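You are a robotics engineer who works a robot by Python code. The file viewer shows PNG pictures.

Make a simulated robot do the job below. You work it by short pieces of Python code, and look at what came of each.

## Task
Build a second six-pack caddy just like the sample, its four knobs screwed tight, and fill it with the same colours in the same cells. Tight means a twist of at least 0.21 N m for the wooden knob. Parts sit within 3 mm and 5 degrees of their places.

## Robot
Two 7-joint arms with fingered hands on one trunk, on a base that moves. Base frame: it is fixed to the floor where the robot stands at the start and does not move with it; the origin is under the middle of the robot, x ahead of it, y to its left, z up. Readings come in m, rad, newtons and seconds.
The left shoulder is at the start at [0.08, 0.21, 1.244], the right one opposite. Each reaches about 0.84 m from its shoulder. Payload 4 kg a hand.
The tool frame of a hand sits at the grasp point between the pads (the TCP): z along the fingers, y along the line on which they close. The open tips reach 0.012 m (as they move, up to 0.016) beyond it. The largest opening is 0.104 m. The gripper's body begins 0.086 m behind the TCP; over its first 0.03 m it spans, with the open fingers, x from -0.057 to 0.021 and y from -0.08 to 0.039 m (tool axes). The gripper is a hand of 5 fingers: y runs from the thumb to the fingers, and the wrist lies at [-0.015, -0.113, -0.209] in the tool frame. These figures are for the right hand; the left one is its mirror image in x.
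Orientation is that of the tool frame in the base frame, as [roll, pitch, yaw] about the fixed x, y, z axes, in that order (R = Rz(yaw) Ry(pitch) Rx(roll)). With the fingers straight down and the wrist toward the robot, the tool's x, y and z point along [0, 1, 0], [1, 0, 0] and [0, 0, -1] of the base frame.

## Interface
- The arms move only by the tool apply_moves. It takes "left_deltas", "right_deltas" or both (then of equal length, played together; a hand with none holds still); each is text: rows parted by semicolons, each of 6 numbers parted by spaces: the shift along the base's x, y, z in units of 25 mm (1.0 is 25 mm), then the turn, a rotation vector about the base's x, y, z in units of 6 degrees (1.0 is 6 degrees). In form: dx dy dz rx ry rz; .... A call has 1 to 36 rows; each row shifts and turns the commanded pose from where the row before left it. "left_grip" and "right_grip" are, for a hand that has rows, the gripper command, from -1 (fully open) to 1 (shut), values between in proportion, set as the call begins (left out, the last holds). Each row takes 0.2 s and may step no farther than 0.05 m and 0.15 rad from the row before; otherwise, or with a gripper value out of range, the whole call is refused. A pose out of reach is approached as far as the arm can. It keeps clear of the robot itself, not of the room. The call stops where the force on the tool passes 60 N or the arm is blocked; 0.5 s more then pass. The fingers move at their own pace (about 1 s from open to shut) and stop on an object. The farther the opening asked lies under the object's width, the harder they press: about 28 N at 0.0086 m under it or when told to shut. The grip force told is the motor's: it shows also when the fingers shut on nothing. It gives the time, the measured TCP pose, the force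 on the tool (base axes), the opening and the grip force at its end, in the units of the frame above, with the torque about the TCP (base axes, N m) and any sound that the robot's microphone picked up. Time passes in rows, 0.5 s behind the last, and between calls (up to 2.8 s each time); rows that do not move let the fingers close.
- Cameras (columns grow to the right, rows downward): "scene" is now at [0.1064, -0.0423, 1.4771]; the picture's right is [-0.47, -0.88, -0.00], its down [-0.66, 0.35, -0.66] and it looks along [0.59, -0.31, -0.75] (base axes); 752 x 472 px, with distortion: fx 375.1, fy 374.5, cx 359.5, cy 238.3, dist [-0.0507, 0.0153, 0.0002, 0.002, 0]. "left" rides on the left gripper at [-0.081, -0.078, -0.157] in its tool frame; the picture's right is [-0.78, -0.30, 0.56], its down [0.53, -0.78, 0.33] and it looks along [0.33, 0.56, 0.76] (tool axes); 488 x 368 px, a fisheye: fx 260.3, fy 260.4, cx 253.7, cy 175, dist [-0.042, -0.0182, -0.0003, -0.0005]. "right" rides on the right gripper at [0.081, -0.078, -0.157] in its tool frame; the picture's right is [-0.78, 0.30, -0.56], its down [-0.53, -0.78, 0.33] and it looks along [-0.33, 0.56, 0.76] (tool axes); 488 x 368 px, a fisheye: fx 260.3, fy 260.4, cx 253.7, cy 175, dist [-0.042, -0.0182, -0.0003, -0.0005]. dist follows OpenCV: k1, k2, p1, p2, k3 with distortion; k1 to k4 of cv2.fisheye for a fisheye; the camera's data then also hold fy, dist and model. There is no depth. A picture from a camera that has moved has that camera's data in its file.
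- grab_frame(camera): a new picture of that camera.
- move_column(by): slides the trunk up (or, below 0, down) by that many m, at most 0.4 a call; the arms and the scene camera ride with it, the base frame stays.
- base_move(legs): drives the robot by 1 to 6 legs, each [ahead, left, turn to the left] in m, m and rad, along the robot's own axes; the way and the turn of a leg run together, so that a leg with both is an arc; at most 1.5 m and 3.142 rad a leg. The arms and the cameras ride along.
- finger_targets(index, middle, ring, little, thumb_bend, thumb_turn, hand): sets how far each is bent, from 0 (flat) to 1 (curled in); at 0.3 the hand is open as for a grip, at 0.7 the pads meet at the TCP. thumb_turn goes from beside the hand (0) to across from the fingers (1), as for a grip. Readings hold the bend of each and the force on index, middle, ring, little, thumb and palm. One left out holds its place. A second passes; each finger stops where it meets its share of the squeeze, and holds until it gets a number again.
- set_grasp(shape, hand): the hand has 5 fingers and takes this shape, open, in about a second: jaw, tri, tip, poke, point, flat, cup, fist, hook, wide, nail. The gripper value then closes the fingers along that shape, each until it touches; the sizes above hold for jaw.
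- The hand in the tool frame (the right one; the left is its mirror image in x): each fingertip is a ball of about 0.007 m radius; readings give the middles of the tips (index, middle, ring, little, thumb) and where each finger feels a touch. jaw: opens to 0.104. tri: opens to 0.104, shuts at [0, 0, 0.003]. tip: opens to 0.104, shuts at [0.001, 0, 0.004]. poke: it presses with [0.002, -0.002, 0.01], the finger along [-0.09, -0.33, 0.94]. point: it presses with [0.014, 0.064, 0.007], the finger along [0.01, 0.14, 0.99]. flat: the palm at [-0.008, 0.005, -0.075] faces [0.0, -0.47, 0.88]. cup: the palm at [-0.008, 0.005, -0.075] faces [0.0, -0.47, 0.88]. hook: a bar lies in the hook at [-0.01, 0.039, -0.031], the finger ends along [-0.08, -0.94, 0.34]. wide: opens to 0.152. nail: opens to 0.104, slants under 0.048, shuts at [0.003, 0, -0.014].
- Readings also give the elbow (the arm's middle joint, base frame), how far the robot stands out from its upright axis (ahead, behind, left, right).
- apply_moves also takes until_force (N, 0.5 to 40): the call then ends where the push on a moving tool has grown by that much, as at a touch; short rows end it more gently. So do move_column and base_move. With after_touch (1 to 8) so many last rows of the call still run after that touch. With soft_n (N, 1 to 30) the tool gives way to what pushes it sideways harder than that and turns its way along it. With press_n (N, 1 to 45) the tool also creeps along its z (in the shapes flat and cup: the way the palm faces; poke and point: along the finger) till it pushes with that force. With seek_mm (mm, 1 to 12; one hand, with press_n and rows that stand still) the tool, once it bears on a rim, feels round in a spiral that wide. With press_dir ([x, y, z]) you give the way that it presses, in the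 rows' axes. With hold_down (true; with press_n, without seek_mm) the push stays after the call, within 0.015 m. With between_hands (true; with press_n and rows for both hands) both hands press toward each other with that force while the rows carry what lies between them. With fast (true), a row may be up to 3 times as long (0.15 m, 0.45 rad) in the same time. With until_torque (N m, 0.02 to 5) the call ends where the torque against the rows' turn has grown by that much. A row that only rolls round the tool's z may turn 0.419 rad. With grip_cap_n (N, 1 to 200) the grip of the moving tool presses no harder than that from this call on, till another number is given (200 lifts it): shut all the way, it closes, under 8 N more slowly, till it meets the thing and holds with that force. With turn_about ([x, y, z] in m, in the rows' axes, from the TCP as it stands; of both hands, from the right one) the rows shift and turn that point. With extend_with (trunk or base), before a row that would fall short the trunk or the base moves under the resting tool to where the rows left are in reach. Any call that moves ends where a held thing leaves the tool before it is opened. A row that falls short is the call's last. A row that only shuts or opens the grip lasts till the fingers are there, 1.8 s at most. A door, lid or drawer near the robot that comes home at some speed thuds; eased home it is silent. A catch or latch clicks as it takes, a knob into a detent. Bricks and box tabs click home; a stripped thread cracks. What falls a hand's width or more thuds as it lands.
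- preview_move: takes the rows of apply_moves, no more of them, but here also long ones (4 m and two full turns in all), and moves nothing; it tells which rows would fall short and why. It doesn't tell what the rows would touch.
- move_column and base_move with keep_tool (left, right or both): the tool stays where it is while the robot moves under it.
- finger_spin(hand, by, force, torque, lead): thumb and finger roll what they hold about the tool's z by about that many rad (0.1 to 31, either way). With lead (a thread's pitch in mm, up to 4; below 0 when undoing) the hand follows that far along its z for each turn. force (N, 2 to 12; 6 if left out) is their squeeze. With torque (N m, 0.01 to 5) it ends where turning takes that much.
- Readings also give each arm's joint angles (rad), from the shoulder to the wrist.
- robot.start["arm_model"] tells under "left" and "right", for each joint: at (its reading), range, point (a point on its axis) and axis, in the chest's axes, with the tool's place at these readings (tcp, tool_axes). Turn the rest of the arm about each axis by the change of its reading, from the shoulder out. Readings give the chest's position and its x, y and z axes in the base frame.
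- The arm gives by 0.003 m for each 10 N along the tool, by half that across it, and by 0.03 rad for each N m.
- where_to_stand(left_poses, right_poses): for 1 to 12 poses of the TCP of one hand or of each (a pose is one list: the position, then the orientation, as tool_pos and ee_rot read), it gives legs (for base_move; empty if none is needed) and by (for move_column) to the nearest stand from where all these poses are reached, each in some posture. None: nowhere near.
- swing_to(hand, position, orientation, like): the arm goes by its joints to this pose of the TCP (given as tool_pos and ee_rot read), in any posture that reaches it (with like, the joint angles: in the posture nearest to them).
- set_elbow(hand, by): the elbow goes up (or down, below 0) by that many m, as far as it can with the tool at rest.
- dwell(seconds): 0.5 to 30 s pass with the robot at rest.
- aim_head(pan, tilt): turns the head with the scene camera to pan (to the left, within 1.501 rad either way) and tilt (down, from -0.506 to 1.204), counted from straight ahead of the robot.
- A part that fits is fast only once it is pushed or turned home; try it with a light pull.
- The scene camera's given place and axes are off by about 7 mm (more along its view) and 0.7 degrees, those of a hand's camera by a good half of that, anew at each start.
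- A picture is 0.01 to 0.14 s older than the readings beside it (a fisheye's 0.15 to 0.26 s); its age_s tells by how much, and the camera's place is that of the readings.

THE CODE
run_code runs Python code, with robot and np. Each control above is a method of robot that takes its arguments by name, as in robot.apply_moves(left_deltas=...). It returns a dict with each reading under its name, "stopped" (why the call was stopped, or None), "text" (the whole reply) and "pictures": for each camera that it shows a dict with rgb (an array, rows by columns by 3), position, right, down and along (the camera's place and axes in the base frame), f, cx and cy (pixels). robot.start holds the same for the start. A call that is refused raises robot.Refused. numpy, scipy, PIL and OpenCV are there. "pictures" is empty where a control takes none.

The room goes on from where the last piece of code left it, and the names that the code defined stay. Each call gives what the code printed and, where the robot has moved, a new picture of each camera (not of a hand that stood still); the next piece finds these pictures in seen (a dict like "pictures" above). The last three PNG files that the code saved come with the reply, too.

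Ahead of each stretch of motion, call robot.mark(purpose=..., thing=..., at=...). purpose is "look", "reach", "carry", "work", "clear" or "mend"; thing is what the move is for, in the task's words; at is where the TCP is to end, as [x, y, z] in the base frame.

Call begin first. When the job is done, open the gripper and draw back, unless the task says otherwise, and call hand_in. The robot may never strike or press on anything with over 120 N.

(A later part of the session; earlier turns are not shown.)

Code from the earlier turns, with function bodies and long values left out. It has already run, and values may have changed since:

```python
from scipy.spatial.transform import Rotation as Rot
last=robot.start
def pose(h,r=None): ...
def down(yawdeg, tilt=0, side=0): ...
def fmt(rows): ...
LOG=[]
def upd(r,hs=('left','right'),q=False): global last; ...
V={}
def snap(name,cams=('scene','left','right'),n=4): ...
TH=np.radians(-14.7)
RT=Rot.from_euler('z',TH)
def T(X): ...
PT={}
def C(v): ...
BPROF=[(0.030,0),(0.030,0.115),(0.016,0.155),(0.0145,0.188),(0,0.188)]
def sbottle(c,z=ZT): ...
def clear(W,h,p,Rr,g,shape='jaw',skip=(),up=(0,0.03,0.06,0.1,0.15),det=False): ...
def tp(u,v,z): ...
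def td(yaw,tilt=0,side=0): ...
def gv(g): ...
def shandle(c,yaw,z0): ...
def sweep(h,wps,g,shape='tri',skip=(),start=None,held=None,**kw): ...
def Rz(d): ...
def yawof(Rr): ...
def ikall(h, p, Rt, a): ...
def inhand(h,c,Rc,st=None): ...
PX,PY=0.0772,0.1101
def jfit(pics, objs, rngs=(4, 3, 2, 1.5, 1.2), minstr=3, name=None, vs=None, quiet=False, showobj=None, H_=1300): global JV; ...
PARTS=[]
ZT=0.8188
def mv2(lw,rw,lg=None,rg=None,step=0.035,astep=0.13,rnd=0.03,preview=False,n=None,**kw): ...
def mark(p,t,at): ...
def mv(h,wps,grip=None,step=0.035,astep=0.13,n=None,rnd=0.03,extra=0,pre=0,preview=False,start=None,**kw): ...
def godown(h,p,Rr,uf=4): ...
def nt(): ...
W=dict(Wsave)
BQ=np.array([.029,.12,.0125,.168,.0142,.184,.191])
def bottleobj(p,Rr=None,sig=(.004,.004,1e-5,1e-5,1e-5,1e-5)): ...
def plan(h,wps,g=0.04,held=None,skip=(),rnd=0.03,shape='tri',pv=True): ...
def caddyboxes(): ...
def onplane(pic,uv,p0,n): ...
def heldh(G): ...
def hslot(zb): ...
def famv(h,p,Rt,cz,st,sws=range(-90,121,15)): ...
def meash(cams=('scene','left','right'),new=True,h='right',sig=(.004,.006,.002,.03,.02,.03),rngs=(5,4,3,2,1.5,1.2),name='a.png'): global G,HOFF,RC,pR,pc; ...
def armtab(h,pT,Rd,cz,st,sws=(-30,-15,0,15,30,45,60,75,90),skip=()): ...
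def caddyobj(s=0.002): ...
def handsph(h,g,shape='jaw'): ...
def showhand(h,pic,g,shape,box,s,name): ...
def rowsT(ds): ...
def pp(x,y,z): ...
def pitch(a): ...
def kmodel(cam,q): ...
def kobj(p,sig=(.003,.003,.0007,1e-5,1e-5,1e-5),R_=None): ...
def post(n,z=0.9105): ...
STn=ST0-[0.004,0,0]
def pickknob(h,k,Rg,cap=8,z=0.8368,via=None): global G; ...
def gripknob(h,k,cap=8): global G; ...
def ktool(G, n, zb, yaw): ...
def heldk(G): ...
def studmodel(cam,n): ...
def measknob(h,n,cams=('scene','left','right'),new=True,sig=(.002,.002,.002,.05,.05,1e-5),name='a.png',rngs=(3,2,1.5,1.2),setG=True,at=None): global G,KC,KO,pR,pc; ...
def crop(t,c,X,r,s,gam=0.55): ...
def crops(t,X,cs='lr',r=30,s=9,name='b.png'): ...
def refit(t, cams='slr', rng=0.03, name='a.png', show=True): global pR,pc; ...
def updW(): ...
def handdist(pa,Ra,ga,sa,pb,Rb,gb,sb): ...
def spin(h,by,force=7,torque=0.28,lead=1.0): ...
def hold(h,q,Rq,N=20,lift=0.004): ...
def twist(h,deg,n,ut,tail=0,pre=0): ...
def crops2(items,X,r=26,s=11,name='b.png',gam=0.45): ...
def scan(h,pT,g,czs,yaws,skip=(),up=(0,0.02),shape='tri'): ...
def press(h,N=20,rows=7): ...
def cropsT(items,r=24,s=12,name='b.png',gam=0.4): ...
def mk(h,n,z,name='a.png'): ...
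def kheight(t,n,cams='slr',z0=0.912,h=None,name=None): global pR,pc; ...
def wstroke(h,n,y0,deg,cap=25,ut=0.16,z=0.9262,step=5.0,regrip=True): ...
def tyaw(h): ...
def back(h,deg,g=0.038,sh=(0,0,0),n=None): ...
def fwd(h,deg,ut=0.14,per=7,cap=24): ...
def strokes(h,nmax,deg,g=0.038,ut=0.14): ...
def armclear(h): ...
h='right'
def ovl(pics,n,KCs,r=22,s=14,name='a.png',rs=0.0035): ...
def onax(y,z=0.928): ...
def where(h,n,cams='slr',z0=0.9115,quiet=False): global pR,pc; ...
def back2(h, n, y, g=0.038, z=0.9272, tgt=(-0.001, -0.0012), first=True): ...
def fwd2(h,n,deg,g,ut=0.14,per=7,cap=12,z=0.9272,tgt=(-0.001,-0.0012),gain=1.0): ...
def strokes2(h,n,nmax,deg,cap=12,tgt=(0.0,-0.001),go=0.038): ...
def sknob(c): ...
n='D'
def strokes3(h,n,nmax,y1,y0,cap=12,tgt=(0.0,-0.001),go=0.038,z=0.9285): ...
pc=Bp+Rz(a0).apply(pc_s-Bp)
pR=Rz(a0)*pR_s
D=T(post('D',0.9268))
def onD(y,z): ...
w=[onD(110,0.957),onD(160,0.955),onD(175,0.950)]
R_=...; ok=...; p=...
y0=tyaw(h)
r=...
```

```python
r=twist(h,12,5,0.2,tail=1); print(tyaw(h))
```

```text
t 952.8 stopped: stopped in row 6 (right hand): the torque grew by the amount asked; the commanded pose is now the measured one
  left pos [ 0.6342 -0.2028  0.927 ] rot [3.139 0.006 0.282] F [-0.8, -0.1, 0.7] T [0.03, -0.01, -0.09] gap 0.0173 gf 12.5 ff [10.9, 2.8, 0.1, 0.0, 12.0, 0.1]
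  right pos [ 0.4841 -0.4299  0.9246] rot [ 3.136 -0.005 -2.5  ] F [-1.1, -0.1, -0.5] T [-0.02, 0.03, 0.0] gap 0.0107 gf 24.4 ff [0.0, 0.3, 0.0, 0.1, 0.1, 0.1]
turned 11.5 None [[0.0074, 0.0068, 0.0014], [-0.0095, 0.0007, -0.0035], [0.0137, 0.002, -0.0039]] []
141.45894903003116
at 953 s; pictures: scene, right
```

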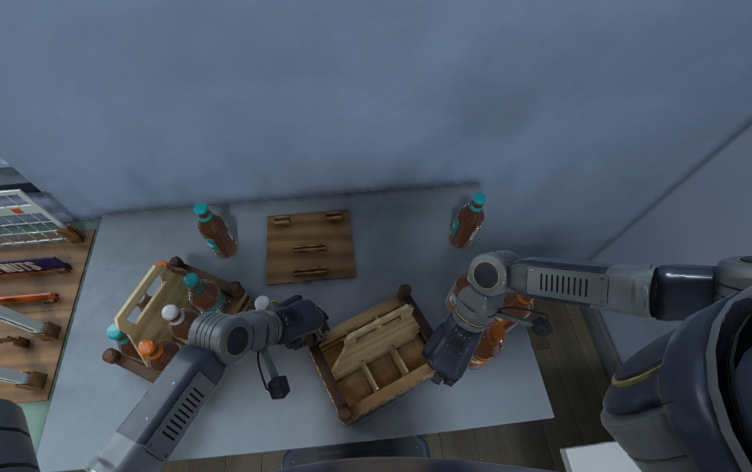

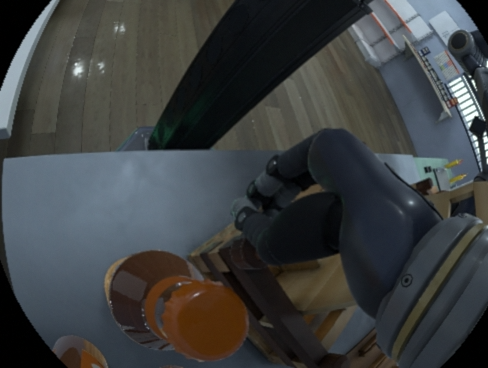

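```python
t=nt(); snap(t)
Bp=post('B'); pc_s,pR_s=pc.copy(),pR
a0=6.0
pc=Bp+Rz(a0).apply(pc_s-Bp); pR=Rz(a0)*pR_s
refit(t,rng=0.012)
for nn in 'ABCD': print(nn,T(post(nn)).round(4)); W['k'+nn]=sknob(T(post(nn)))
print('D in tool',inhand(h,post('D',0.92),Rot.identity())[0].round(4),'B in left',inhand('left',post('B',0.92),Rot.identity())[0].round(4))
o=jfit([C(t+c) for c in 'slr'],[bottleobj(np.r_[PT['bO2'][:2],ZT+0.001]),caddyobj(0.0015)],quiet=True,rngs=(3,2,1.5,1.2),minstr=2); print(T(o[0][0]),T(np.r_[PT['bO2'][:2],0]))
p,R_=pose(h); print(clear(W,h,T(p),RT.inv()*R_,0.04,'tri',det=True,up=(0,)))
py=yawof(pR)+14.7
for sd in (-6,0,6):
    q=pp(-0.077,0.017,0.903); print(sd,clear(W,'left',T(q),down(py-90,0,sd),0.006,'tip',skip=('cp7',),det=True,up=(0,0.03)),armtab('left',T(q),down(py-90,0,sd),1.45,STn,sws=(0,15,30,45,60,75)),[handdist(q,td(py-90,0,sd),0.006,'tip',post('D',0.926),td(y),0.038,'tri') for y in (110,140,175)])
```

```text
coarse -0.003 0.003 -0.8999999999999999
 obj 0 dx [-0.1 -0.6  0.   0.  -0.  -0.3] sd [0.6 0.6 0.  0.  0.  0.1] [('s', 808, 0.37), ('l', 854, 0.33), ('r', 196, 0.4)]
plate [ 0.5666 -0.322   0.8306] [ 0.6298 -0.1677  0.8306] 6.85
A [ 0.5175 -0.0936  0.9105]
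B [ 0.6611 -0.0369  0.9105]
C [ 0.742  -0.2417  0.9105]
D [ 0.5984 -0.2984  0.9105]
D in tool [-0.0089 -0.0199  0.0044] B in left [-0.0041 -0.0005  0.007 ]
[ 0.6142 -0.3791  0.8198] [ 0.6152 -0.3777  0.    ]
[(-10, 'kD'), (-2, 'tD'), (4, 'cp8'), (24, 'cp7')]
-6 [(6, 'chandle'), (6, 'cp4'), (24, 'cp5'), (36, 'kA')] 0:37chandle/0.84 15:37chandle/0.14 30:37chandle/0.16 45:37chandle/0.24 60:37chandle/0.24 75:37chandle/0.20 [21, 24, 23]
0 [(6, 'cp4'), (16, 'chandle'), (24, 'cp5'), (36, 'kA')] 0:50chandle/0.73 15:50chandle/0.05 30:50chandle/0.14 45:50chandle/0.22 60:50chandle/0.23 75:50chandle/0.19 [22, 24, 24]
6 [(5, 'cp4'), (24, 'chandle'), (24, 'cp5'), (36, 'kA')] 0:66chandle/0.63 15:66chandle/-0.05 30:66chandle/0.14 45:66chandle/0.22 60:66chandle/0.23 75:66chandle/0.19 [22, 24, 25]
at 953 s; pictures: a.png
```

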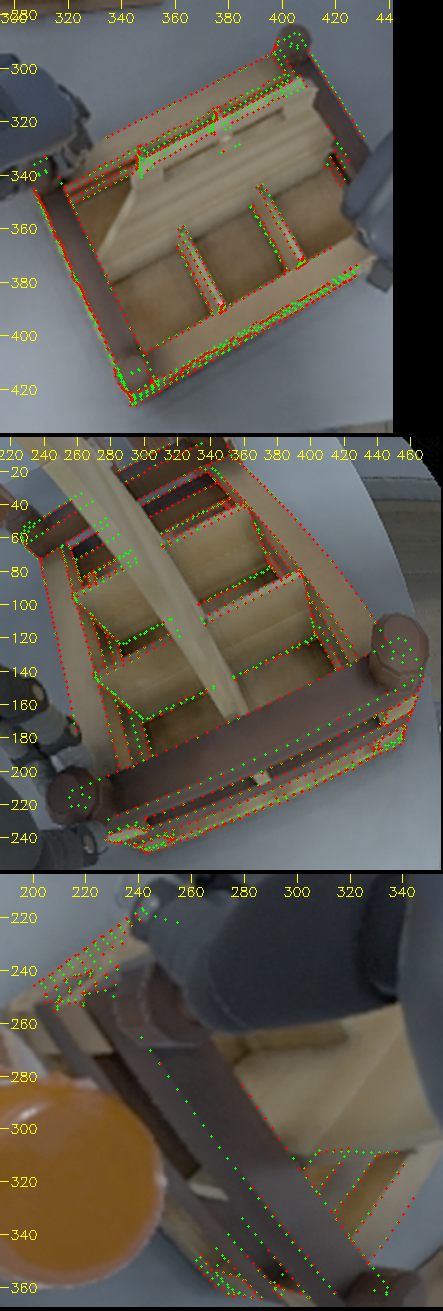

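```python
W.pop('tD',None)
pl,Rl=pose('left'); pr,Rr_=pose('right')
Rh=td(py-90,0,6); qh=pp(-0.077,0.02,0.908)
wl=[(pl+[0,0,0.05],Rl),(tp(0.585,-0.035,0.985),td(-63,0,4)),(tp(0.535,-0.13,0.975),Rh)]
ok=plan('left',wl,g=0.04,shape='tri',rnd=0.03,skip=('cp9',))
print(clear(W,'left',np.array([0.535,-0.13,0.975]),RT.inv()*Rh,0.104,'tip',det=True,up=(0,)),handdist(tp(0.535,-0.13,0.975),Rh,0.104,'tip',post('D',0.955),td(175),0.04,'tri'))
```

```text
hand clear [(-6, 'chandle', 15), (5, 'kB', 0), (14, 'tB', 0), (20, 'bW2', 0)] of 24
arm clear [(110, 'bW2'), (130, 'chandle'), (149, 'sampleB')] end q [-0.85 -0.49 -0.21  1.95 -0.09 -0.82 -0.18] elbow [0.34 0.23 1.2 ]
8 every row is in reach
[(21, 'chandle'), (30, 'kA'), (44, 'tA'), (55, 'cp9')] 46
at 953 s; pictures: scene, right
```

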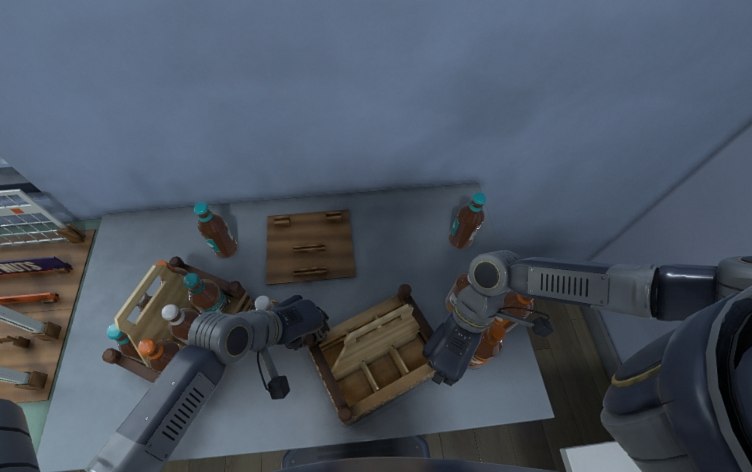

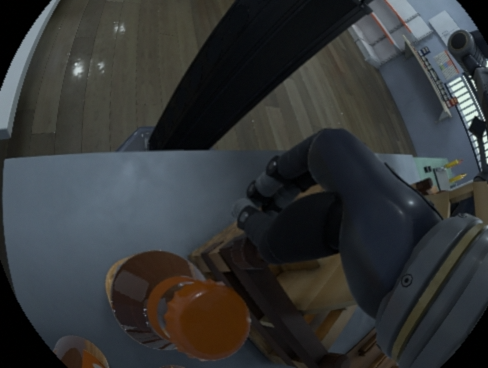

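```python
wl=[(pl+[0,0,0.045],Rl),(tp(0.61,-0.005,0.985),td(-60,0,2)),(tp(0.525,-0.035,0.985),td(-64,0,5)),(tp(0.525,-0.13,0.975),Rh)]
ok=plan('left',wl,g=0.04,shape='tri',rnd=0.03,skip=('cp9','tB'))
wr=[(pr+[0,0,0.03],Rr_)]
print(clear(W,'right',T(pr),RT.inv()*Rr_,0.0,'tri',det=True,up=(0,0.015,0.03)))
```

```text
hand clear [(5, 'kB', 0), (20, 'bW2', 0), (20, 'chandle', 25), (25, 'cp6', 0)] of 30
arm clear [(110, 'bW2'), (137, 'chandle'), (149, 'sampleB')] end q [-0.62 -0.55 -0.36  1.95 -0.1  -0.79 -0.31] elbow [0.3  0.22 1.2 ]
10 every row is in reach
[(-10, 'kD'), (4, 'cp8'), (23, 'cp7'), (33, 'bO2')]
at 953 s; pictures: scene
```

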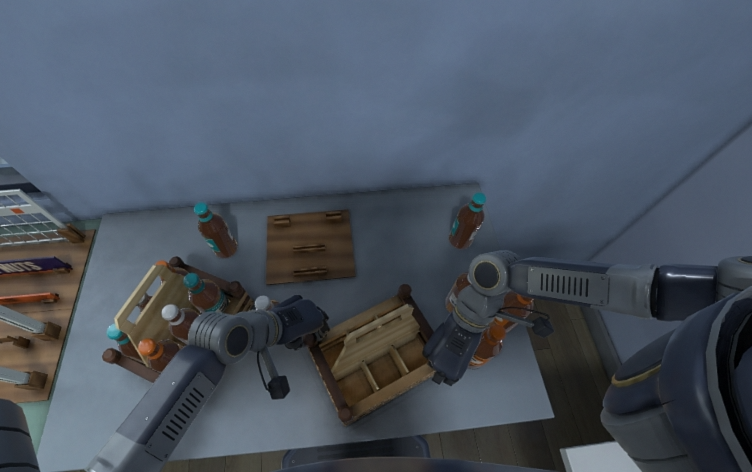

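```python
mark('mend','hold the caddy down for the near right knob',qh)
d=(np.array([0,0,0.03])+Rr_.apply([0,0.003,0]))/3/0.025
r=upd(robot.apply_moves(left_deltas=fmt([np.zeros(6)]*3),right_deltas=fmt([np.r_[d,0,0,0]]*3),left_grip=gv(0.042)))
t=nt(); snap(t,('left',),4); tBcheck=t
pl,Rl=pose('left'); wl[0]=(pl+[0,0,0.045],Rl)
wr=[onD(160,0.958),onD(172,0.955)]
sweep('right',wr,0.04,'tri',skip=('cp8','tD'))
if not r['stopped'] and max(r['left_finger forces'])<1:
    r=mv2(wl,wr,rg=gv(0.04),rnd=0.03)
    if not r['stopped']: r=upd(robot.set_grasp(shape='tip',hand='left'))
```

```text
t 954.3 stopped: None
  left pos [ 0.6332 -0.2007  0.9261] rot [-3.141  0.004  0.287] F [-1.1, -0.4, 0.4] T [-0.01, -0.01, -0.01] gap 0.0396 gf 0.0 ff [0.1, 0.0, 0.1, 0.1, 0.1, 0.0]
  right pos [ 0.4818 -0.4294  0.9545] rot [ 3.138 -0.005 -2.502] F [-0.2, 0.2, 0.2] T [0.03, -0.01, 0.03] gap 0.0003 gf 24.1 ff [0.0, 0.1, 0.1, 0.0, 0.1, 0.0]
hand clear [(8, 'kD', 14), (20, 'chandle', 14), (35, 'bO2', 1), (53, 'cp7', 14)] of 15
t 957.4 stopped: None
  left pos [ 0.4748 -0.2595  0.9725] rot [-3.141 -0.107  0.115] F [-0.6, -1.2, 0.3] T [0.02, -0.01, 0.0] gap 0.0407 gf 0.0 ff [0.1, 0.1, 0.1, 0.0, 0.1, 0.0]
  right pos [ 0.5015 -0.4402  0.9545] rot [-3.138  0.    -1.967] F [0.0, 0.3, 0.1] T [-0.01, -0.03, 0.01] gap 0.0392 gf 0.1 ff [0.0, 0.0, 0.0, 0.1, 0.0, 0.0]
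t 958.3 stopped: None
  left pos [ 0.4746 -0.2592  0.9724] rot [-3.141 -0.107  0.115] F [1.2, 0.2, 0.2] T [0.01, -0.01, -0.03] gap 0.0965 gf 0.1 ff [0.0, 0.1, 0.0, 0.0, 0.1, 0.0]
  right pos [ 0.5014 -0.4405  0.9541] rot [-3.138 -0.002 -1.967] F [-0.9, 0.4, 0.7] T [-0.01, 0.01, -0.01] gap 0.0392 gf 0.2 ff [0.1, 0.1, 0.0, 0.1, 0.0, 0.1]
at 958 s; pictures: scene, right, left
```

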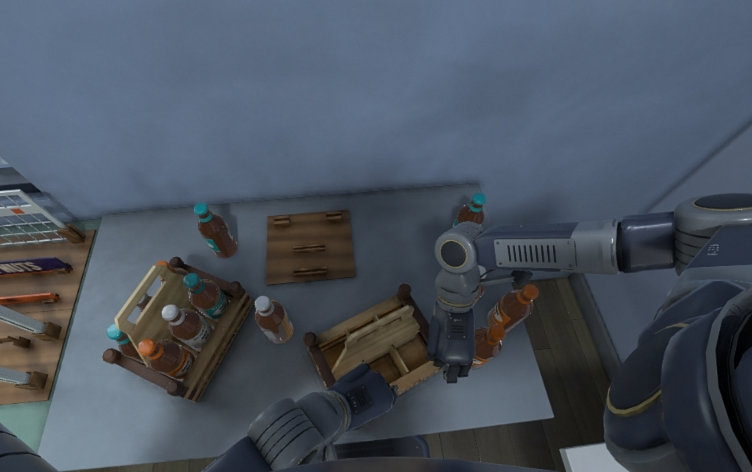

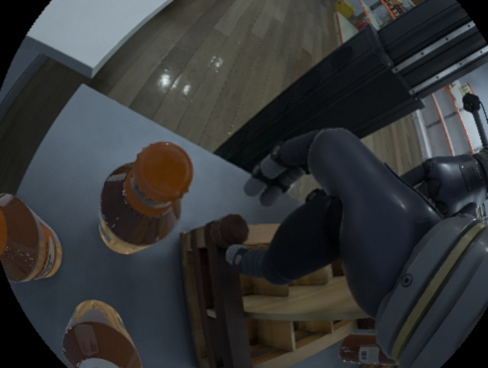

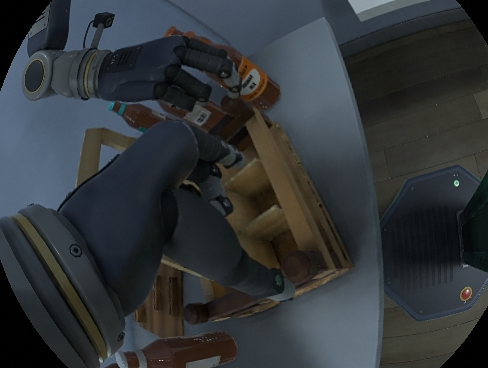

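```python
g=where(h,n,z0=0.911); py=yawof(pR)+14.7
Rh=td(py-90,0,6); qh=pp(-0.077,0.02,0.908)
qh=qh-np.r_[Rh.apply([0,0,0.0035])[:2],0]*0
w=[(qh+[0,0,0.03],Rh),(qh,Rh)]
ok=plan('left',w,g=0.006,shape='tip',skip=('cp7','tA','tB'),rnd=0.015)
if ok:
    r=mv('left',w,grip=gv(0.006),step=0.018,rnd=0.015)
    g=where(h,n,z0=0.911)
    p_,R_=pose('left'); print('tips in plate',[pR.inv().apply(p_+R_.apply(x)-pc).round(4).tolist() for x in np.array(last['left_fingertips'])[[0,4]]])
old=[k for k in V if k.endswith('l') and abs(V[k]['state']['t']-652.9)<0.3]
print(old)
cropsT([old[0],tBcheck+'l'],r=26,s=11)
```

```text
post D [ 0.5034 -0.441 ] in tool [-0.0004 -0.0019] plate [ 0.5664 -0.3222] 7.11
hand clear [(7, 'cp4', 10), (19, 'kA', 2), (24, 'chandle', 10), (28, 'cp5', 10)] of 11
arm clear [(69, 'chandle'), (165, 'cp9'), (201, 'cp4')] end q [-0.53 -0.33 -0.47  1.61 -0.12 -0.67 -0.23] elbow [0.34 0.17 1.17]
4 every row is in reach
t 964.5 stopped: None
  left pos [ 0.4876 -0.3135  0.9104] rot [ 3.14  -0.101  0.126] F [-1.2, 0.1, 0.0] T [-0.02, 0.0, -0.01] gap 0.0081 gf 0.1 ff [0.1, 0.0, 0.1, 0.0, 0.0, 0.0]
  post D [ 0.5042 -0.4413] in tool [-0.0005 -0.003 ] plate [ 0.5673 -0.3225] 7.05
tips in plate [[-0.0781, 0.008, 0.0754], [-0.0781, 0.0302, 0.0768]]
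['102l']
at 964 s; pictures: scene, left, b.png
```

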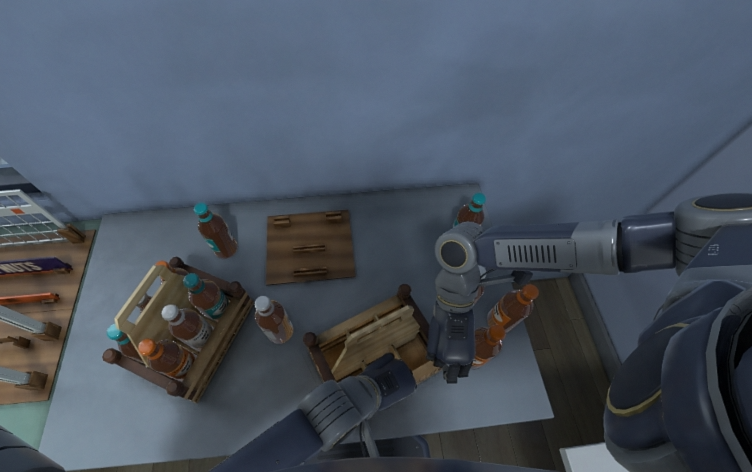

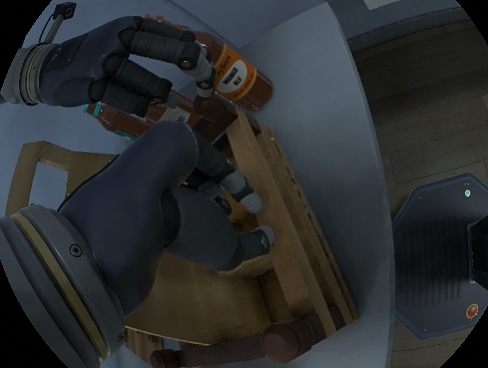

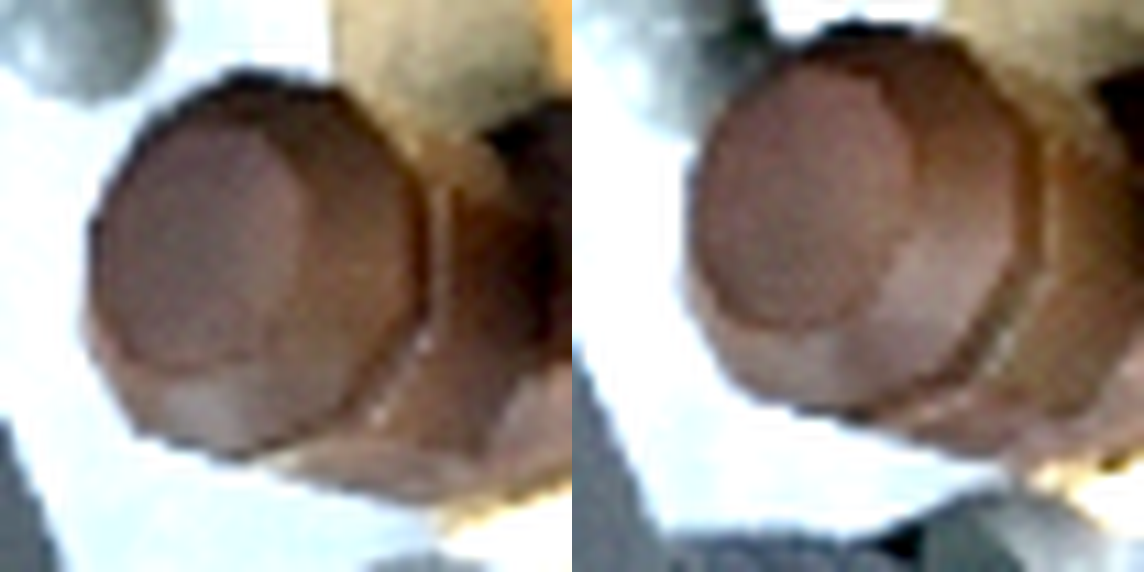

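```python
mark('work','hold the caddy down',pose('left')[0]-[0,0,0.007])
r=press('left',22,rows=8)
g=where(h,n,z0=0.911); p,R_=pose(h)
sh=R_.apply([g[0]+0.0003,g[1]+0.0008,0])*0.8; sh[2]=0
print(sh, handdist(*pose('left'),0.006,'tip',np.r_[p[:2],0.926],R_,0.04,'tri'))
if np.linalg.norm(sh)<0.005 and last['left_ft_force'][2]>15:
    mark('reach','knob on the near right post',np.r_[(p+sh)[:2],0.9262])
    ok=godown(h,np.r_[(p+sh)[:2],0.9262],R_,uf=3)
    g=where(h,n,z0=0.911); print(last['left_ft_force'])
```

```text
t 966.6 stopped: None
  left pos [ 0.4867 -0.3149  0.903 ] rot [ 3.134 -0.102  0.127] F [-0.5, 3.1, 20.2] T [0.25, 0.09, -0.02] gap 0.0066 gf 0.2 ff [2.9, 0.0, 0.1, 0.0, 17.5, 0.0]
  right pos [ 0.5011 -0.4387  0.9551] rot [-3.138 -0.002 -1.967] F [-0.1, 0.7, -0.1] T [0.02, -0.01, 0.0] gap 0.0392 gf 0.1 ff [0.0, 0.0, 0.0, 0.1, 0.1, 0.0]
 contacts in plate frame [[-0.0828, 0.0097, 0.0608], [-0.0797, 0.0307, 0.0607]]
  post D [ 0.5054 -0.4422] in tool [ 0.0015 -0.0051] plate [ 0.5682 -0.3233] 7.18
[ 0.0026 -0.0027  0.    ] 24
t 968.2 stopped: None
  right pos [ 0.5035 -0.4421  0.9265] rot [-3.138 -0.002 -1.965] F [-0.1, 0.0, 0.4] T [-0.02, -0.02, -0.02] gap 0.0392 gf 0.0 ff [0.1, 0.0, 0.0, 0.0, 0.0, 0.1]
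  post D [ 0.5049 -0.4415] in tool [-0.0011 -0.001 ] plate [ 0.5678 -0.3227] 7.17
[-0.2, 0.3, 21.8]
at 968 s; pictures: scene, right, left
```

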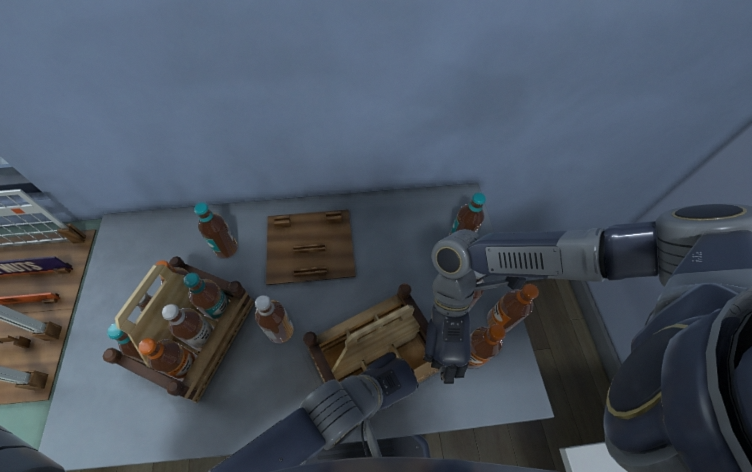

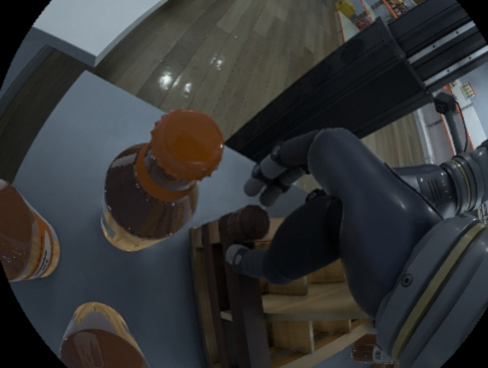

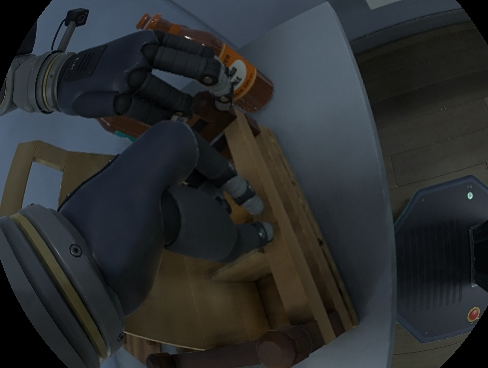

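```python
mark('work','knob on the near right post',pose(h)[0])
y0=tyaw(h)
r=upd(robot.apply_moves(right_deltas=fmt([np.zeros(6)]*2+[np.r_[0,0,0,0,0,-3/6]]*7),right_grip=1.0,grip_cap_n=26,until_torque=0.4))
TQ=[]
for i in range(6):
    ft=np.array(r[h+'_fingertips'])[[0,1,4]]; TQ.append(r[h+'_torque'][2])
    print('  turned %.1f'%(y0-tyaw(h)),TQ[-1],np.round(ft,4).tolist())
    if TQ[-1]>=0.32 or r['stopped'] or abs(ft[0,1]-ft[1,1])>0.006 or np.linalg.norm(r[h+'_ft_force'][:2])>6 or r[h+'_finger_gap']<0.011: break
    r=upd(robot.apply_moves(right_deltas=fmt([np.r_[0,0,0,0,0,-2.5/6]]*2),until_torque=0.25))
else: TQ.append(r[h+'_torque'][2])
print(TQ,[(k,r[k]) for k in r if 'sound' in k or 'heard' in k])
if TQ[-1]>=0.30:
    mark('clear','knob on the near right post',pose(h)[0])
    r=upd(robot.apply_moves(right_deltas=fmt([np.zeros(6)]),right_grip=gv(0.04)))
```

```text
t 971.5 stopped: None
  left pos [ 0.4872 -0.3161  0.9049] rot [ 3.132 -0.103  0.127] F [-1.0, 3.0, 23.5] T [0.31, 0.1, 0.01] gap 0.0038 gf 0.0 ff [2.3, 0.0, 0.1, 0.0, 21.2, 0.0]
  right pos [ 0.5036 -0.4428  0.9252] rot [ 3.139 -0.006 -2.325] F [-1.0, -1.7, -0.3] T [0.12, 0.11, 0.22] gap 0.0148 gf 26.6 ff [23.0, 20.9, 0.0, 0.1, 25.4, 0.0]
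  turned 20.6 0.22 [[0.0097, 0.012, 0.004], [-0.0109, 0.0156, 0.0041], [-0.0037, -0.0172, 0.002]]
t 973.2 stopped: None
  left pos [ 0.4874 -0.3158  0.9048] rot [ 3.13  -0.105  0.127] F [0.8, 3.9, 22.3] T [0.22, 0.12, -0.02] gap 0.0071 gf 0.1 ff [3.0, 0.0, 0.0, 0.1, 18.1, 0.1]
  right pos [ 0.5035 -0.4423  0.9253] rot [-3.141 -0.004 -2.408] F [-2.1, -1.4, -0.1] T [0.08, 0.12, 0.42] gap 0.0148 gf 25.9 ff [28.4, 18.8, 0.0, 0.1, 26.3, 0.0]
  turned 25.4 0.42 [[0.0089, 0.0124, 0.0043], [-0.0096, 0.0169, 0.0034], [-0.0037, -0.0172, 0.002]]
[0.22, 0.42] []
t 975.3 stopped: None
  left pos [ 0.4878 -0.3167  0.9045] rot [ 3.129 -0.103  0.125] F [-0.2, 2.6, 22.6] T [0.16, 0.08, -0.08] gap 0.005 gf 0.0 ff [5.8, 0.1, 0.0, 0.0, 16.9, 0.0]
  right pos [ 0.5053 -0.4426  0.9256] rot [-3.136 -0.001 -2.421] F [-0.2, -0.4, 0.4] T [0.01, -0.02, -0.02] gap 0.042 gf 0.1 ff [0.0, 0.0, 0.1, 0.1, 0.0, 0.0]
at 975 s; pictures: scene, right, left
```

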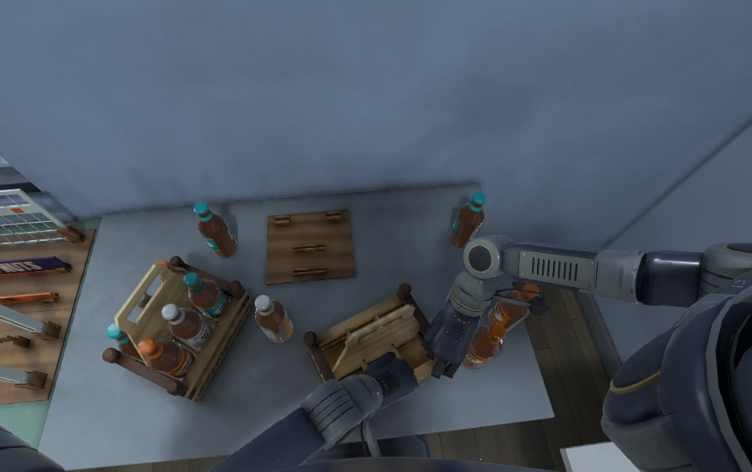

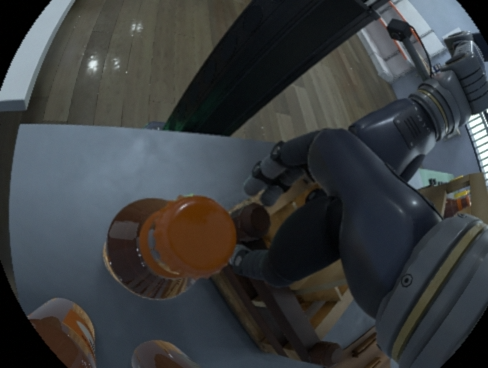

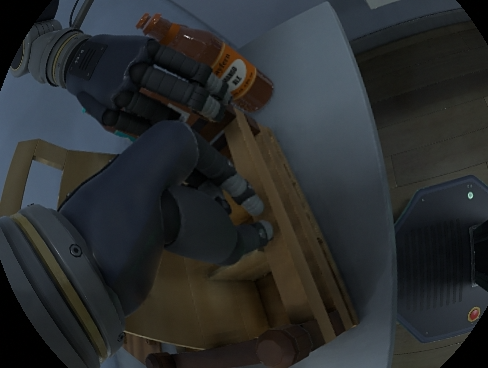

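```python
import re
ks=set()
for r_ in LOG:
    for k in r_:
        if not k.startswith(('left_','right_')) : ks.add(k[:40])
print(sorted(ks))
print([ (r_['t'],l) for r_ in LOG for l in r_['text'].split('\n') if re.search('crack|thud|click|sound|hear|micro',l)])
print(BPROF,BQ,PX,PY); print([(np.round(b,4).tolist(),np.round(h_,4).tolist()) for b,h_ in PARTS])
```

```text
['chest axes', 'chest position', 'fingers rolled', 'head pan, tilt', "left joints allow a turn about the tool'", 'pictures', 'right hand out of reach, approached as f', 'right joints allow a turn about the tool', 'robot x, y, heading', 'stands out', 'stopped', 'stopped in row 10 (right hand)', 'stopped in row 11 (left hand)', 'stopped in row 11 (right hand)', 'stopped in row 13 (left hand)', 'stopped in row 15 (right hand)', 'stopped in row 16 (right hand)', 'stopped in row 17 (left hand)', 'stopped in row 19 (right hand)', 'stopped in row 20 (right hand)', 'stopped in row 21 (right hand)', 'stopped in row 23 (right hand)', 'stopped in row 3 (left hand)', 'stopped in row 3 (right hand)', 'stopped in row 4 (right hand)', 'stopped in row 5 (left hand)', 'stopped in row 5 (right hand)', 'stopped in row 6 (right hand)', 'stopped in row 7 (left hand)', 'stopped in row 7 (right hand)', 'stopped in row 8 (right hand)', 'stopped in row 9 (left hand)', 'strokes', 't', 'text', 'the right tool went since the first touc', 'trunk travel left (down, up)']
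[]
[(0.0295, 0), (0.0295, 0.118), (0.016, 0.157), (0.0148, 0.191), (0, 0.191)] [0.029  0.12   0.0125 0.168  0.0142 0.184  0.191 ] 0.0772 0.1101
[([0.0772, 0.0, 0.01], [0.01, 0.1208, 0.01]), ([-0.0772, 0.0, 0.01], [0.01, 0.1208, 0.01]), ([0.0, 0.1101, 0.03], [0.0879, 0.01, 0.01]), ([0.0, -0.1101, 0.03], [0.0879, 0.01, 0.01]), ([0.0, 0.034, 0.0325], [0.0656, 0.002, 0.0325]), ([0.0, -0.034, 0.0325], [0.0656, 0.002, 0.0325]), ([0.0772, 0.0, 0.05], [0.01, 0.1208, 0.01]), ([-0.0772, 0.0, 0.05], [0.01, 0.1208, 0.01]), ([0.0, -0.1101, 0.07], [0.0879, 0.01, 0.01]), ([0.0, 0.1101, 0.07], [0.0879, 0.01, 0.01])]
at 975 s; pictures: none, as the robot has not moved
```

```python
g=where(h,n,z0=0.911)
for nn in 'ABCD': W['k'+nn]=sknob(T(post(nn)))
def updW():
    caddyboxes(); W['chandle']=shandle(T(pc),np.radians(yawof(pR))-TH,pc[2]+0.001)
    for nn in 'ABCD': W['k'+nn]=sknob(T(post(nn))); W.pop('t'+nn,None)
    for k,c in INC.items(): W['bc'+k]=sbottle(T(cell(k))[:2],0.8306)
INC={}
CELL={'NL':(-1,1),'NM':(-1,0),'NR':(-1,-1),'FL':(1,1),'FM':(1,0),'FR':(1,-1)}
def cell(k,z=0.8306): return pp(CELL[k][0]*0.035,CELL[k][1]*0.068,z)
updW(); py=yawof(pR)+14.7; print(py,{k:T(cell(k))[:2].round(3) for k in CELL})
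Wall={k:f for k,f in W.items() if k[0] in 'ck' and not k.startswith('cstand')}
def gpose(c,zb,Rd,hb=0.1745):
    # table-frame TCP for a bottle whose bottom centre is (c,zb); pads' middle hb above the bottom
    return np.r_[c[:2],zb+hb]-Rd.apply([0,-0.0005,0.0035])
OPT={}
for hh in ('left','right'):
  for k in CELL:
    Wk=dict(Wall); Wk.update({'bc'+j:sbottle(T(cell(j))[:2],0.8306) for j in CELL if j!=k}); c=T(cell(k)); o=[]
    for y in range(-180,180,15):
      for sd in range(-60,61,10):
        for tl in (0,):
          Rd=down(py+y,tl,sd); d,kk=clear(Wk,hh,gpose(c,0.8306,Rd),Rd,0.04,'tri',up=(0,0.03,0.06,0.1))
          if d>0.006: o.append((y,tl,sd,round(d*1000)))
    OPT[hh,k]=o
    byy={}
    for y,tl,sd,d in o: byy.setdefault(y,[]).append('%d(%d)'%(sd,d))
    print(hh,k,{y:' '.join(v) for y,v in byy.items()})
```

```text
post D [ 0.5059 -0.4414] in tool [-0.0013  0.0006] plate [ 0.5685 -0.3223] 7.29
21.986089110042887 {'NL': array([ 0.574, -0.118]), 'NM': array([ 0.599, -0.181]), 'NR': array([ 0.625, -0.244]), 'FL': array([ 0.639, -0.091]), 'FM': array([ 0.664, -0.154]), 'FR': array([ 0.69 , -0.217])}
left NL {-135: '30(8) 40(11) 50(11) 60(11)', -120: '40(14) 50(17) 60(18)', -105: '40(6) 50(8) 60(10)', 45: '-60(8) -50(7) -40(6)', 60: '-60(15) -50(14) -40(13) -30(13) -20(12) -10(12) 0(10)', 75: '-60(20) -50(20) -40(20) -30(20) -20(19) -10(17) 0(13)', 90: '-60(16) -50(16) -40(15) -30(14) -20(13) -10(13) 0(13)', 105: '-60(9) -50(8) -40(9) -30(10) -20(11) -10(13) 0(9)', 120: '-30(10) -20(11) -10(8)'}
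left NM {-105: '40(6) 50(8) 60(9)', 105: '-60(9) -50(8) -40(8) -30(6)', 120: '-30(10) -20(11) -10(8)'}
left NR {-120: '30(7)', -105: '40(9) 50(8) 60(9)', -90: '40(13) 50(16) 60(16)', -75: '40(13) 50(19) 60(20)', -60: '40(10) 50(12) 60(14)', -45: '60(6)', 105: '-60(11) -50(9) -40(8) -30(6)', 120: '-60(18) -50(18) -40(17) -30(15) -20(12) -10(10) 0(7)', 135: '-60(11) -50(11) -40(11) -30(11) -20(11) -10(10) 0(10)'}
left FL {-75: '-60(11) -50(9) -40(8) -30(6)', -60: '-60(18) -50(18) -40(17) -30(15) -20(12) -10(10) 0(7)', -45: '-60(11) -50(11) -40(11) -30(11) -20(11) -10(10) 0(10)', 60: '30(7)', 75: '40(9) 50(8) 60(9)', 90: '40(13) 50(16) 60(16)', 105: '40(13) 50(19) 60(20)', 120: '40(10) 50(12) 60(14)', 135: '60(6)'}
left FM {-75: '-60(9) -50(8) -40(8) -30(6)', -60: '-30(10) -20(11) -10(8)', 75: '40(6) 50(8) 60(9)'}
left FR {-135: '-60(8) -50(7) -40(6)', -120: '-60(15) -50(14) -40(13) -30(13) -20(12) -10(12) 0(10)', -105: '-60(20) -50(20) -40(20) -30(20) -20(19) -10(17) 0(13)', -90: '-60(16) -50(16) -40(15) -30(14) -20(13) -10(13) 0(13)', -75: '-60(9) -50(8) -40(9) -30(10) -20(11) -10(13) 0(9)', -60: '-30(10) -20(11) -10(8)', 45: '30(8) 40(11) 50(11) 60(11)', 60: '40(14) 50(17) 60(18)', 75: '40(6) 50(8) 60(10)'}
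right NL {-135: '0(10) 10(10) 20(11) 30(11) 40(11) 50(11) 60(11)', -120: '0(7) 10(10) 20(12) 30(15) 40(17) 50(18) 60(18)', -105: '30(6) 40(8) 50(9) 60(11)', 45: '-60(6)', 60: '-60(14) -50(12) -40(10)', 75: '-60(20) -50(19) -40(13)', 90: '-60(16) -50(16) -40(13)', 105: '-60(9) -50(8) -40(9)', 120: '-30(7)'}
right NM {-120: '10(8) 20(11) 30(10)', -105: '30(6) 40(8) 50(8) 60(9)', 105: '-60(9) -50(8) -40(6)'}
right NR {-120: '10(8) 20(11) 30(10)', -105: '0(9) 10(13) 20(11) 30(10) 40(9) 50(8) 60(9)', -90: '0(13) 10(13) 20(13) 30(14) 40(15) 50(16) 60(16)', -75: '0(13) 10(17) 20(19) 30(20) 40(20) 50(20) 60(20)', -60: '0(10) 10(12) 20(12) 30(13) 40(13) 50(14) 60(15)', -45: '40(6) 50(7) 60(8)', 105: '-60(10) -50(8) -40(6)', 120: '-60(18) -50(17) -40(14)', 135: '-60(11) -50(11) -40(11) -30(8)'}
right FL {-75: '-60(10) -50(8) -40(6)', -60: '-60(18) -50(17) -40(14)', -45: '-60(11) -50(11) -40(11) -30(8)', 60: '10(8) 20(11) 30(10)', 75: '0(9) 10(13) 20(11) 30(10) 40(9) 50(8) 60(9)', 90: '0(13) 10(13) 20(13) 30(14) 40(15) 50(16) 60(16)', 105: '0(13) 10(17) 20(19) 30(20) 40(20) 50(20) 60(20)', 120: '0(10) 10(12) 20(12) 30(13) 40(13) 50(14) 60(15)', 135: '40(6) 50(7) 60(8)'}
right FM {-75: '-60(9) -50(8) -40(6)', 60: '10(8) 20(11) 30(10)', 75: '30(6) 40(8) 50(8) 60(9)'}
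right FR {-135: '-60(6)', -120: '-60(14) -50(12) -40(10)', -105: '-60(20) -50(19) -40(13)', -90: '-60(16) -50(16) -40(13)', -75: '-60(9) -50(8) -40(9)', -60: '-30(7)', 45: '0(10) 10(10) 20(11) 30(11) 40(11) 50(11) 60(11)', 60: '0(7) 10(10) 20(12) 30(15) 40(17) 50(18) 60(18)', 75: '30(6) 40(8) 50(9) 60(11)'}
at 975 s; pictures: none, as the robot has not moved
```

```python
def marg(h,pT,Rd,st,cz,sb,sws=range(-30,106,15)):
    q=np.array(pT)-st-[0.002,0,cz]; b=(-9,None); M=Rd.as_matrix()
    for a in sws:
        for m,qq,el in ikall(h,q,M,np.radians(a)):
            if qq[5]<0 and (qq[1]>0)==(sb>0) and m>b[0]: b=(m,a)
    return b
cands={('right','FR'):[(60,10),(60,20),(45,10),(75,10)],('right','FM'):[(90,10),(75,10),(60,15)],('left','FM'):[(-90,-10),(-75,-10),(-60,-15)],('left','FL'):[(-60,-15),(-45,-10)],
 ('left','NM'):[(-90,45),(-105,45),(-75,45),(90,-10),(120,-15)],('right','NM'):[(90,-45),(105,-45),(-90,10)],('right','NR'):[(120,-45),(105,-45),(135,-40),(-75,10)],('right','NL'):[(75,-45),(90,-45),(60,-50),(-120,15)]}
for (hh,k),os_ in cands.items():
    for y,sd in os_:
        Rd=down(py+y,0,sd); c=T(cell(k)); s=''
        for du in (0,-0.08,-0.15,-0.22):
            st=STn+[du,0,0]; s+=' |%.2f '%du
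            for sb in (-1,1):
                m=[marg(hh,gpose(c,zb,Rd),Rd,st,1.45,sb) for zb in (0.8306,0.945)]
                s+='%5.2f/%5.2f '%(m[0][0],m[1][0]) if min(m[0][0],m[1][0])>-0.3 else '   --/--    '
        print(hh[0],k,y,sd,s)
```

```text
r FR 60 10  |0.00  0.11/-0.08  0.61/ 0.65  |-0.08    --/--     0.82/ 0.83  |-0.15    --/--     0.91/ 0.81  |-0.22    --/--     0.57/ 0.72 
r FR 60 20  |0.00 -0.12/-0.17  0.73/ 0.77  |-0.08    --/--     0.83/ 0.77  |-0.15    --/--     0.73/ 0.69  |-0.22    --/--     0.06/ 0.58 
r FR 45 10  |0.00  0.49/ 0.08  0.48/ 0.55  |-0.08 -0.19/-0.23  0.79/ 0.83  |-0.15    --/--     0.94/ 0.93  |-0.22    --/--     0.80/ 0.88 
r FR 75 10  |0.00 -0.14/-0.22  0.71/ 0.74  |-0.08    --/--     0.81/ 0.79  |-0.15    --/--     0.78/ 0.73  |-0.22    --/--     0.27/ 0.59 
r FM 90 10  |0.00    --/--     0.71/ 0.74  |-0.08    --/--     0.77/ 0.79  |-0.15    --/--     0.77/ 0.67  |-0.22    --/--     0.22/ 0.52 
r FM 75 10  |0.00  0.04/-0.30  0.71/ 0.68  |-0.08    --/--     0.79/ 0.79  |-0.15    --/--     0.84/ 0.79  |-0.22    --/--     0.53/ 0.71 
r FM 60 15  |0.00  0.18/-0.23  0.70/ 0.64  |-0.08    --/--     0.87/ 0.89  |-0.15    --/--     0.92/ 0.82  |-0.22    --/--     0.61/ 0.73 
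l FM -90 -10  |0.00  0.73/ 0.23  0.84/ 0.60  |-0.08  0.04/-0.08  1.04/ 0.86  |-0.15    --/--     1.09/ 0.99  |-0.22    --/--     0.81/ 0.95 
l FM -75 -10  |0.00  0.77/ 0.42  0.60/ 0.51  |-0.08  0.28/ 0.09  0.99/ 0.76  |-0.15 -0.20/-0.25  1.11/ 0.98  |-0.22    --/--     0.98/ 1.00 
l FM -60 -15  |0.00  0.74/ 0.47  0.48/ 0.47  |-0.08  0.45/ 0.22  0.94/ 0.69  |-0.15 -0.08/-0.16  1.15/ 0.94  |-0.22    --/--     1.07/ 1.05 
l FL -60 -15  |0.00  0.60/ 0.30  0.20/ 0.30  |-0.08  0.79/ 0.35  0.58/ 0.52  |-0.15  0.06/-0.12  1.00/ 0.76  |-0.22    --/--     1.14/ 1.02 
l FL -45 -10  |0.00  0.56/ 0.25  0.16/ 0.25  |-0.08  0.72/ 0.45  0.47/ 0.45  |-0.15  0.40/ 0.14  0.91/ 0.66  |-0.22 -0.14/-0.24  1.12/ 0.91 
l NM -90 45  |0.00  0.90/ 0.59  0.48/ 0.36  |-0.08  0.92/ 0.62  0.56/ 0.59  |-0.15  0.97/ 0.71  0.89/ 0.71  |-0.22  0.63/ 0.53  1.14/ 0.85 
l NM -105 45  |0.00  0.79/ 0.46  0.26/ 0.44  |-0.08  0.83/ 0.51  0.35/ 0.51  |-0.15  0.93/ 0.63  0.58/ 0.63  |-0.22  0.62/ 0.49  1.08/ 0.79 
l NM -75 45  |0.00  0.78/ 0.68  0.39/ 0.23  |-0.08  0.83/ 0.70  0.62/ 0.51  |-0.15  0.77/ 0.67  0.80/ 0.66  |-0.22  0.50/ 0.47  0.96/ 0.80 
l NM 90 -10  |0.00    --/--     0.36/ 0.20  |-0.08 -0.02/-0.28  0.23/ 0.13  |-0.15 -0.17/-0.18  0.09/ 0.09  |-0.22    --/--       --/--    
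l NM 120 -15  |0.00    --/--     0.39/ 0.26  |-0.08    --/--     0.28/ 0.14  |-0.15    --/--    -0.13/ 0.05  |-0.22    --/--       --/--    
r NM 90 -45  |0.00  0.34/ 0.19 -0.25/-0.11  |-0.08  0.59/ 0.34  0.06/ 0.25  |-0.15  0.69/ 0.53  0.33/ 0.50  |-0.22  0.08/-0.04  0.64/ 0.70 
r NM 105 -45  |0.00  0.35/ 0.28 -0.06/ 0.11  |-0.08  0.50/ 0.47  0.23/ 0.37  |-0.15  0.44/ 0.17  0.47/ 0.58  |-0.22 -0.18/-0.18  0.51/ 0.77 
r NM -90 10  |0.00  0.27/ 0.01  0.23/ 0.24  |-0.08  0.43/ 0.18  0.08/ 0.05  |-0.15  0.52/ 0.28  0.23/ 0.18  |-0.22  0.14/ 0.05  0.45/ 0.36 
r NR 120 -45  |0.00  0.19/ 0.31  0.10/ 0.20  |-0.08  0.25/ 0.28  0.25/ 0.40  |-0.15 -0.08/-0.05  0.24/ 0.51  |-0.22    --/--     0.18/ 0.45 
r NR 105 -45  |0.00  0.27/ 0.41  0.03/ 0.16  |-0.08  0.37/ 0.51  0.24/ 0.34  |-0.15  0.19/ 0.14  0.40/ 0.52  |-0.22 -0.20/-0.15  0.38/ 0.67 
r NR 135 -40  |0.00  0.22/ 0.28  0.22/ 0.36  |-0.08  0.00/-0.01  0.21/ 0.43  |-0.15    --/--     0.16/ 0.37  |-0.22    --/--     0.04/ 0.29 
r NR -75 10  |0.00  0.52/ 0.20  0.07/ 0.13  |-0.08  0.64/ 0.36  0.27/ 0.13  |-0.15  0.75/ 0.42  0.46/ 0.33  |-0.22  0.14/-0.03  0.66/ 0.57 
r NL 75 -45  |0.00  0.36/ 0.17    --/--     |-0.08  0.54/ 0.24 -0.13/ 0.05  |-0.15  0.73/ 0.38  0.13/ 0.35  |-0.22  0.89/ 0.57  0.46/ 0.57 
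r NL 90 -45  |0.00  0.35/ 0.16    --/--     |-0.08  0.62/ 0.29 -0.04/ 0.16  |-0.15  0.79/ 0.46  0.26/ 0.46  |-0.22  0.68/ 0.12  0.64/ 0.67 
r NL 60 -50  |0.00  0.47/ 0.27 -0.16/-0.02  |-0.08  0.56/ 0.28 -0.14/ 0.03  |-0.15  0.72/ 0.37  0.04/ 0.23  |-0.22  0.86/ 0.53  0.30/ 0.52 
r NL -120 15  |0.00 -0.06/-0.30  0.36/ 0.26  |-0.08  0.06/-0.16  0.37/ 0.19  |-0.15  0.16/-0.05  0.22/ 0.16  |-0.22 -0.03/-0.01  0.25/ 0.04
at 975 s; pictures: none, as the robot has not moved
```

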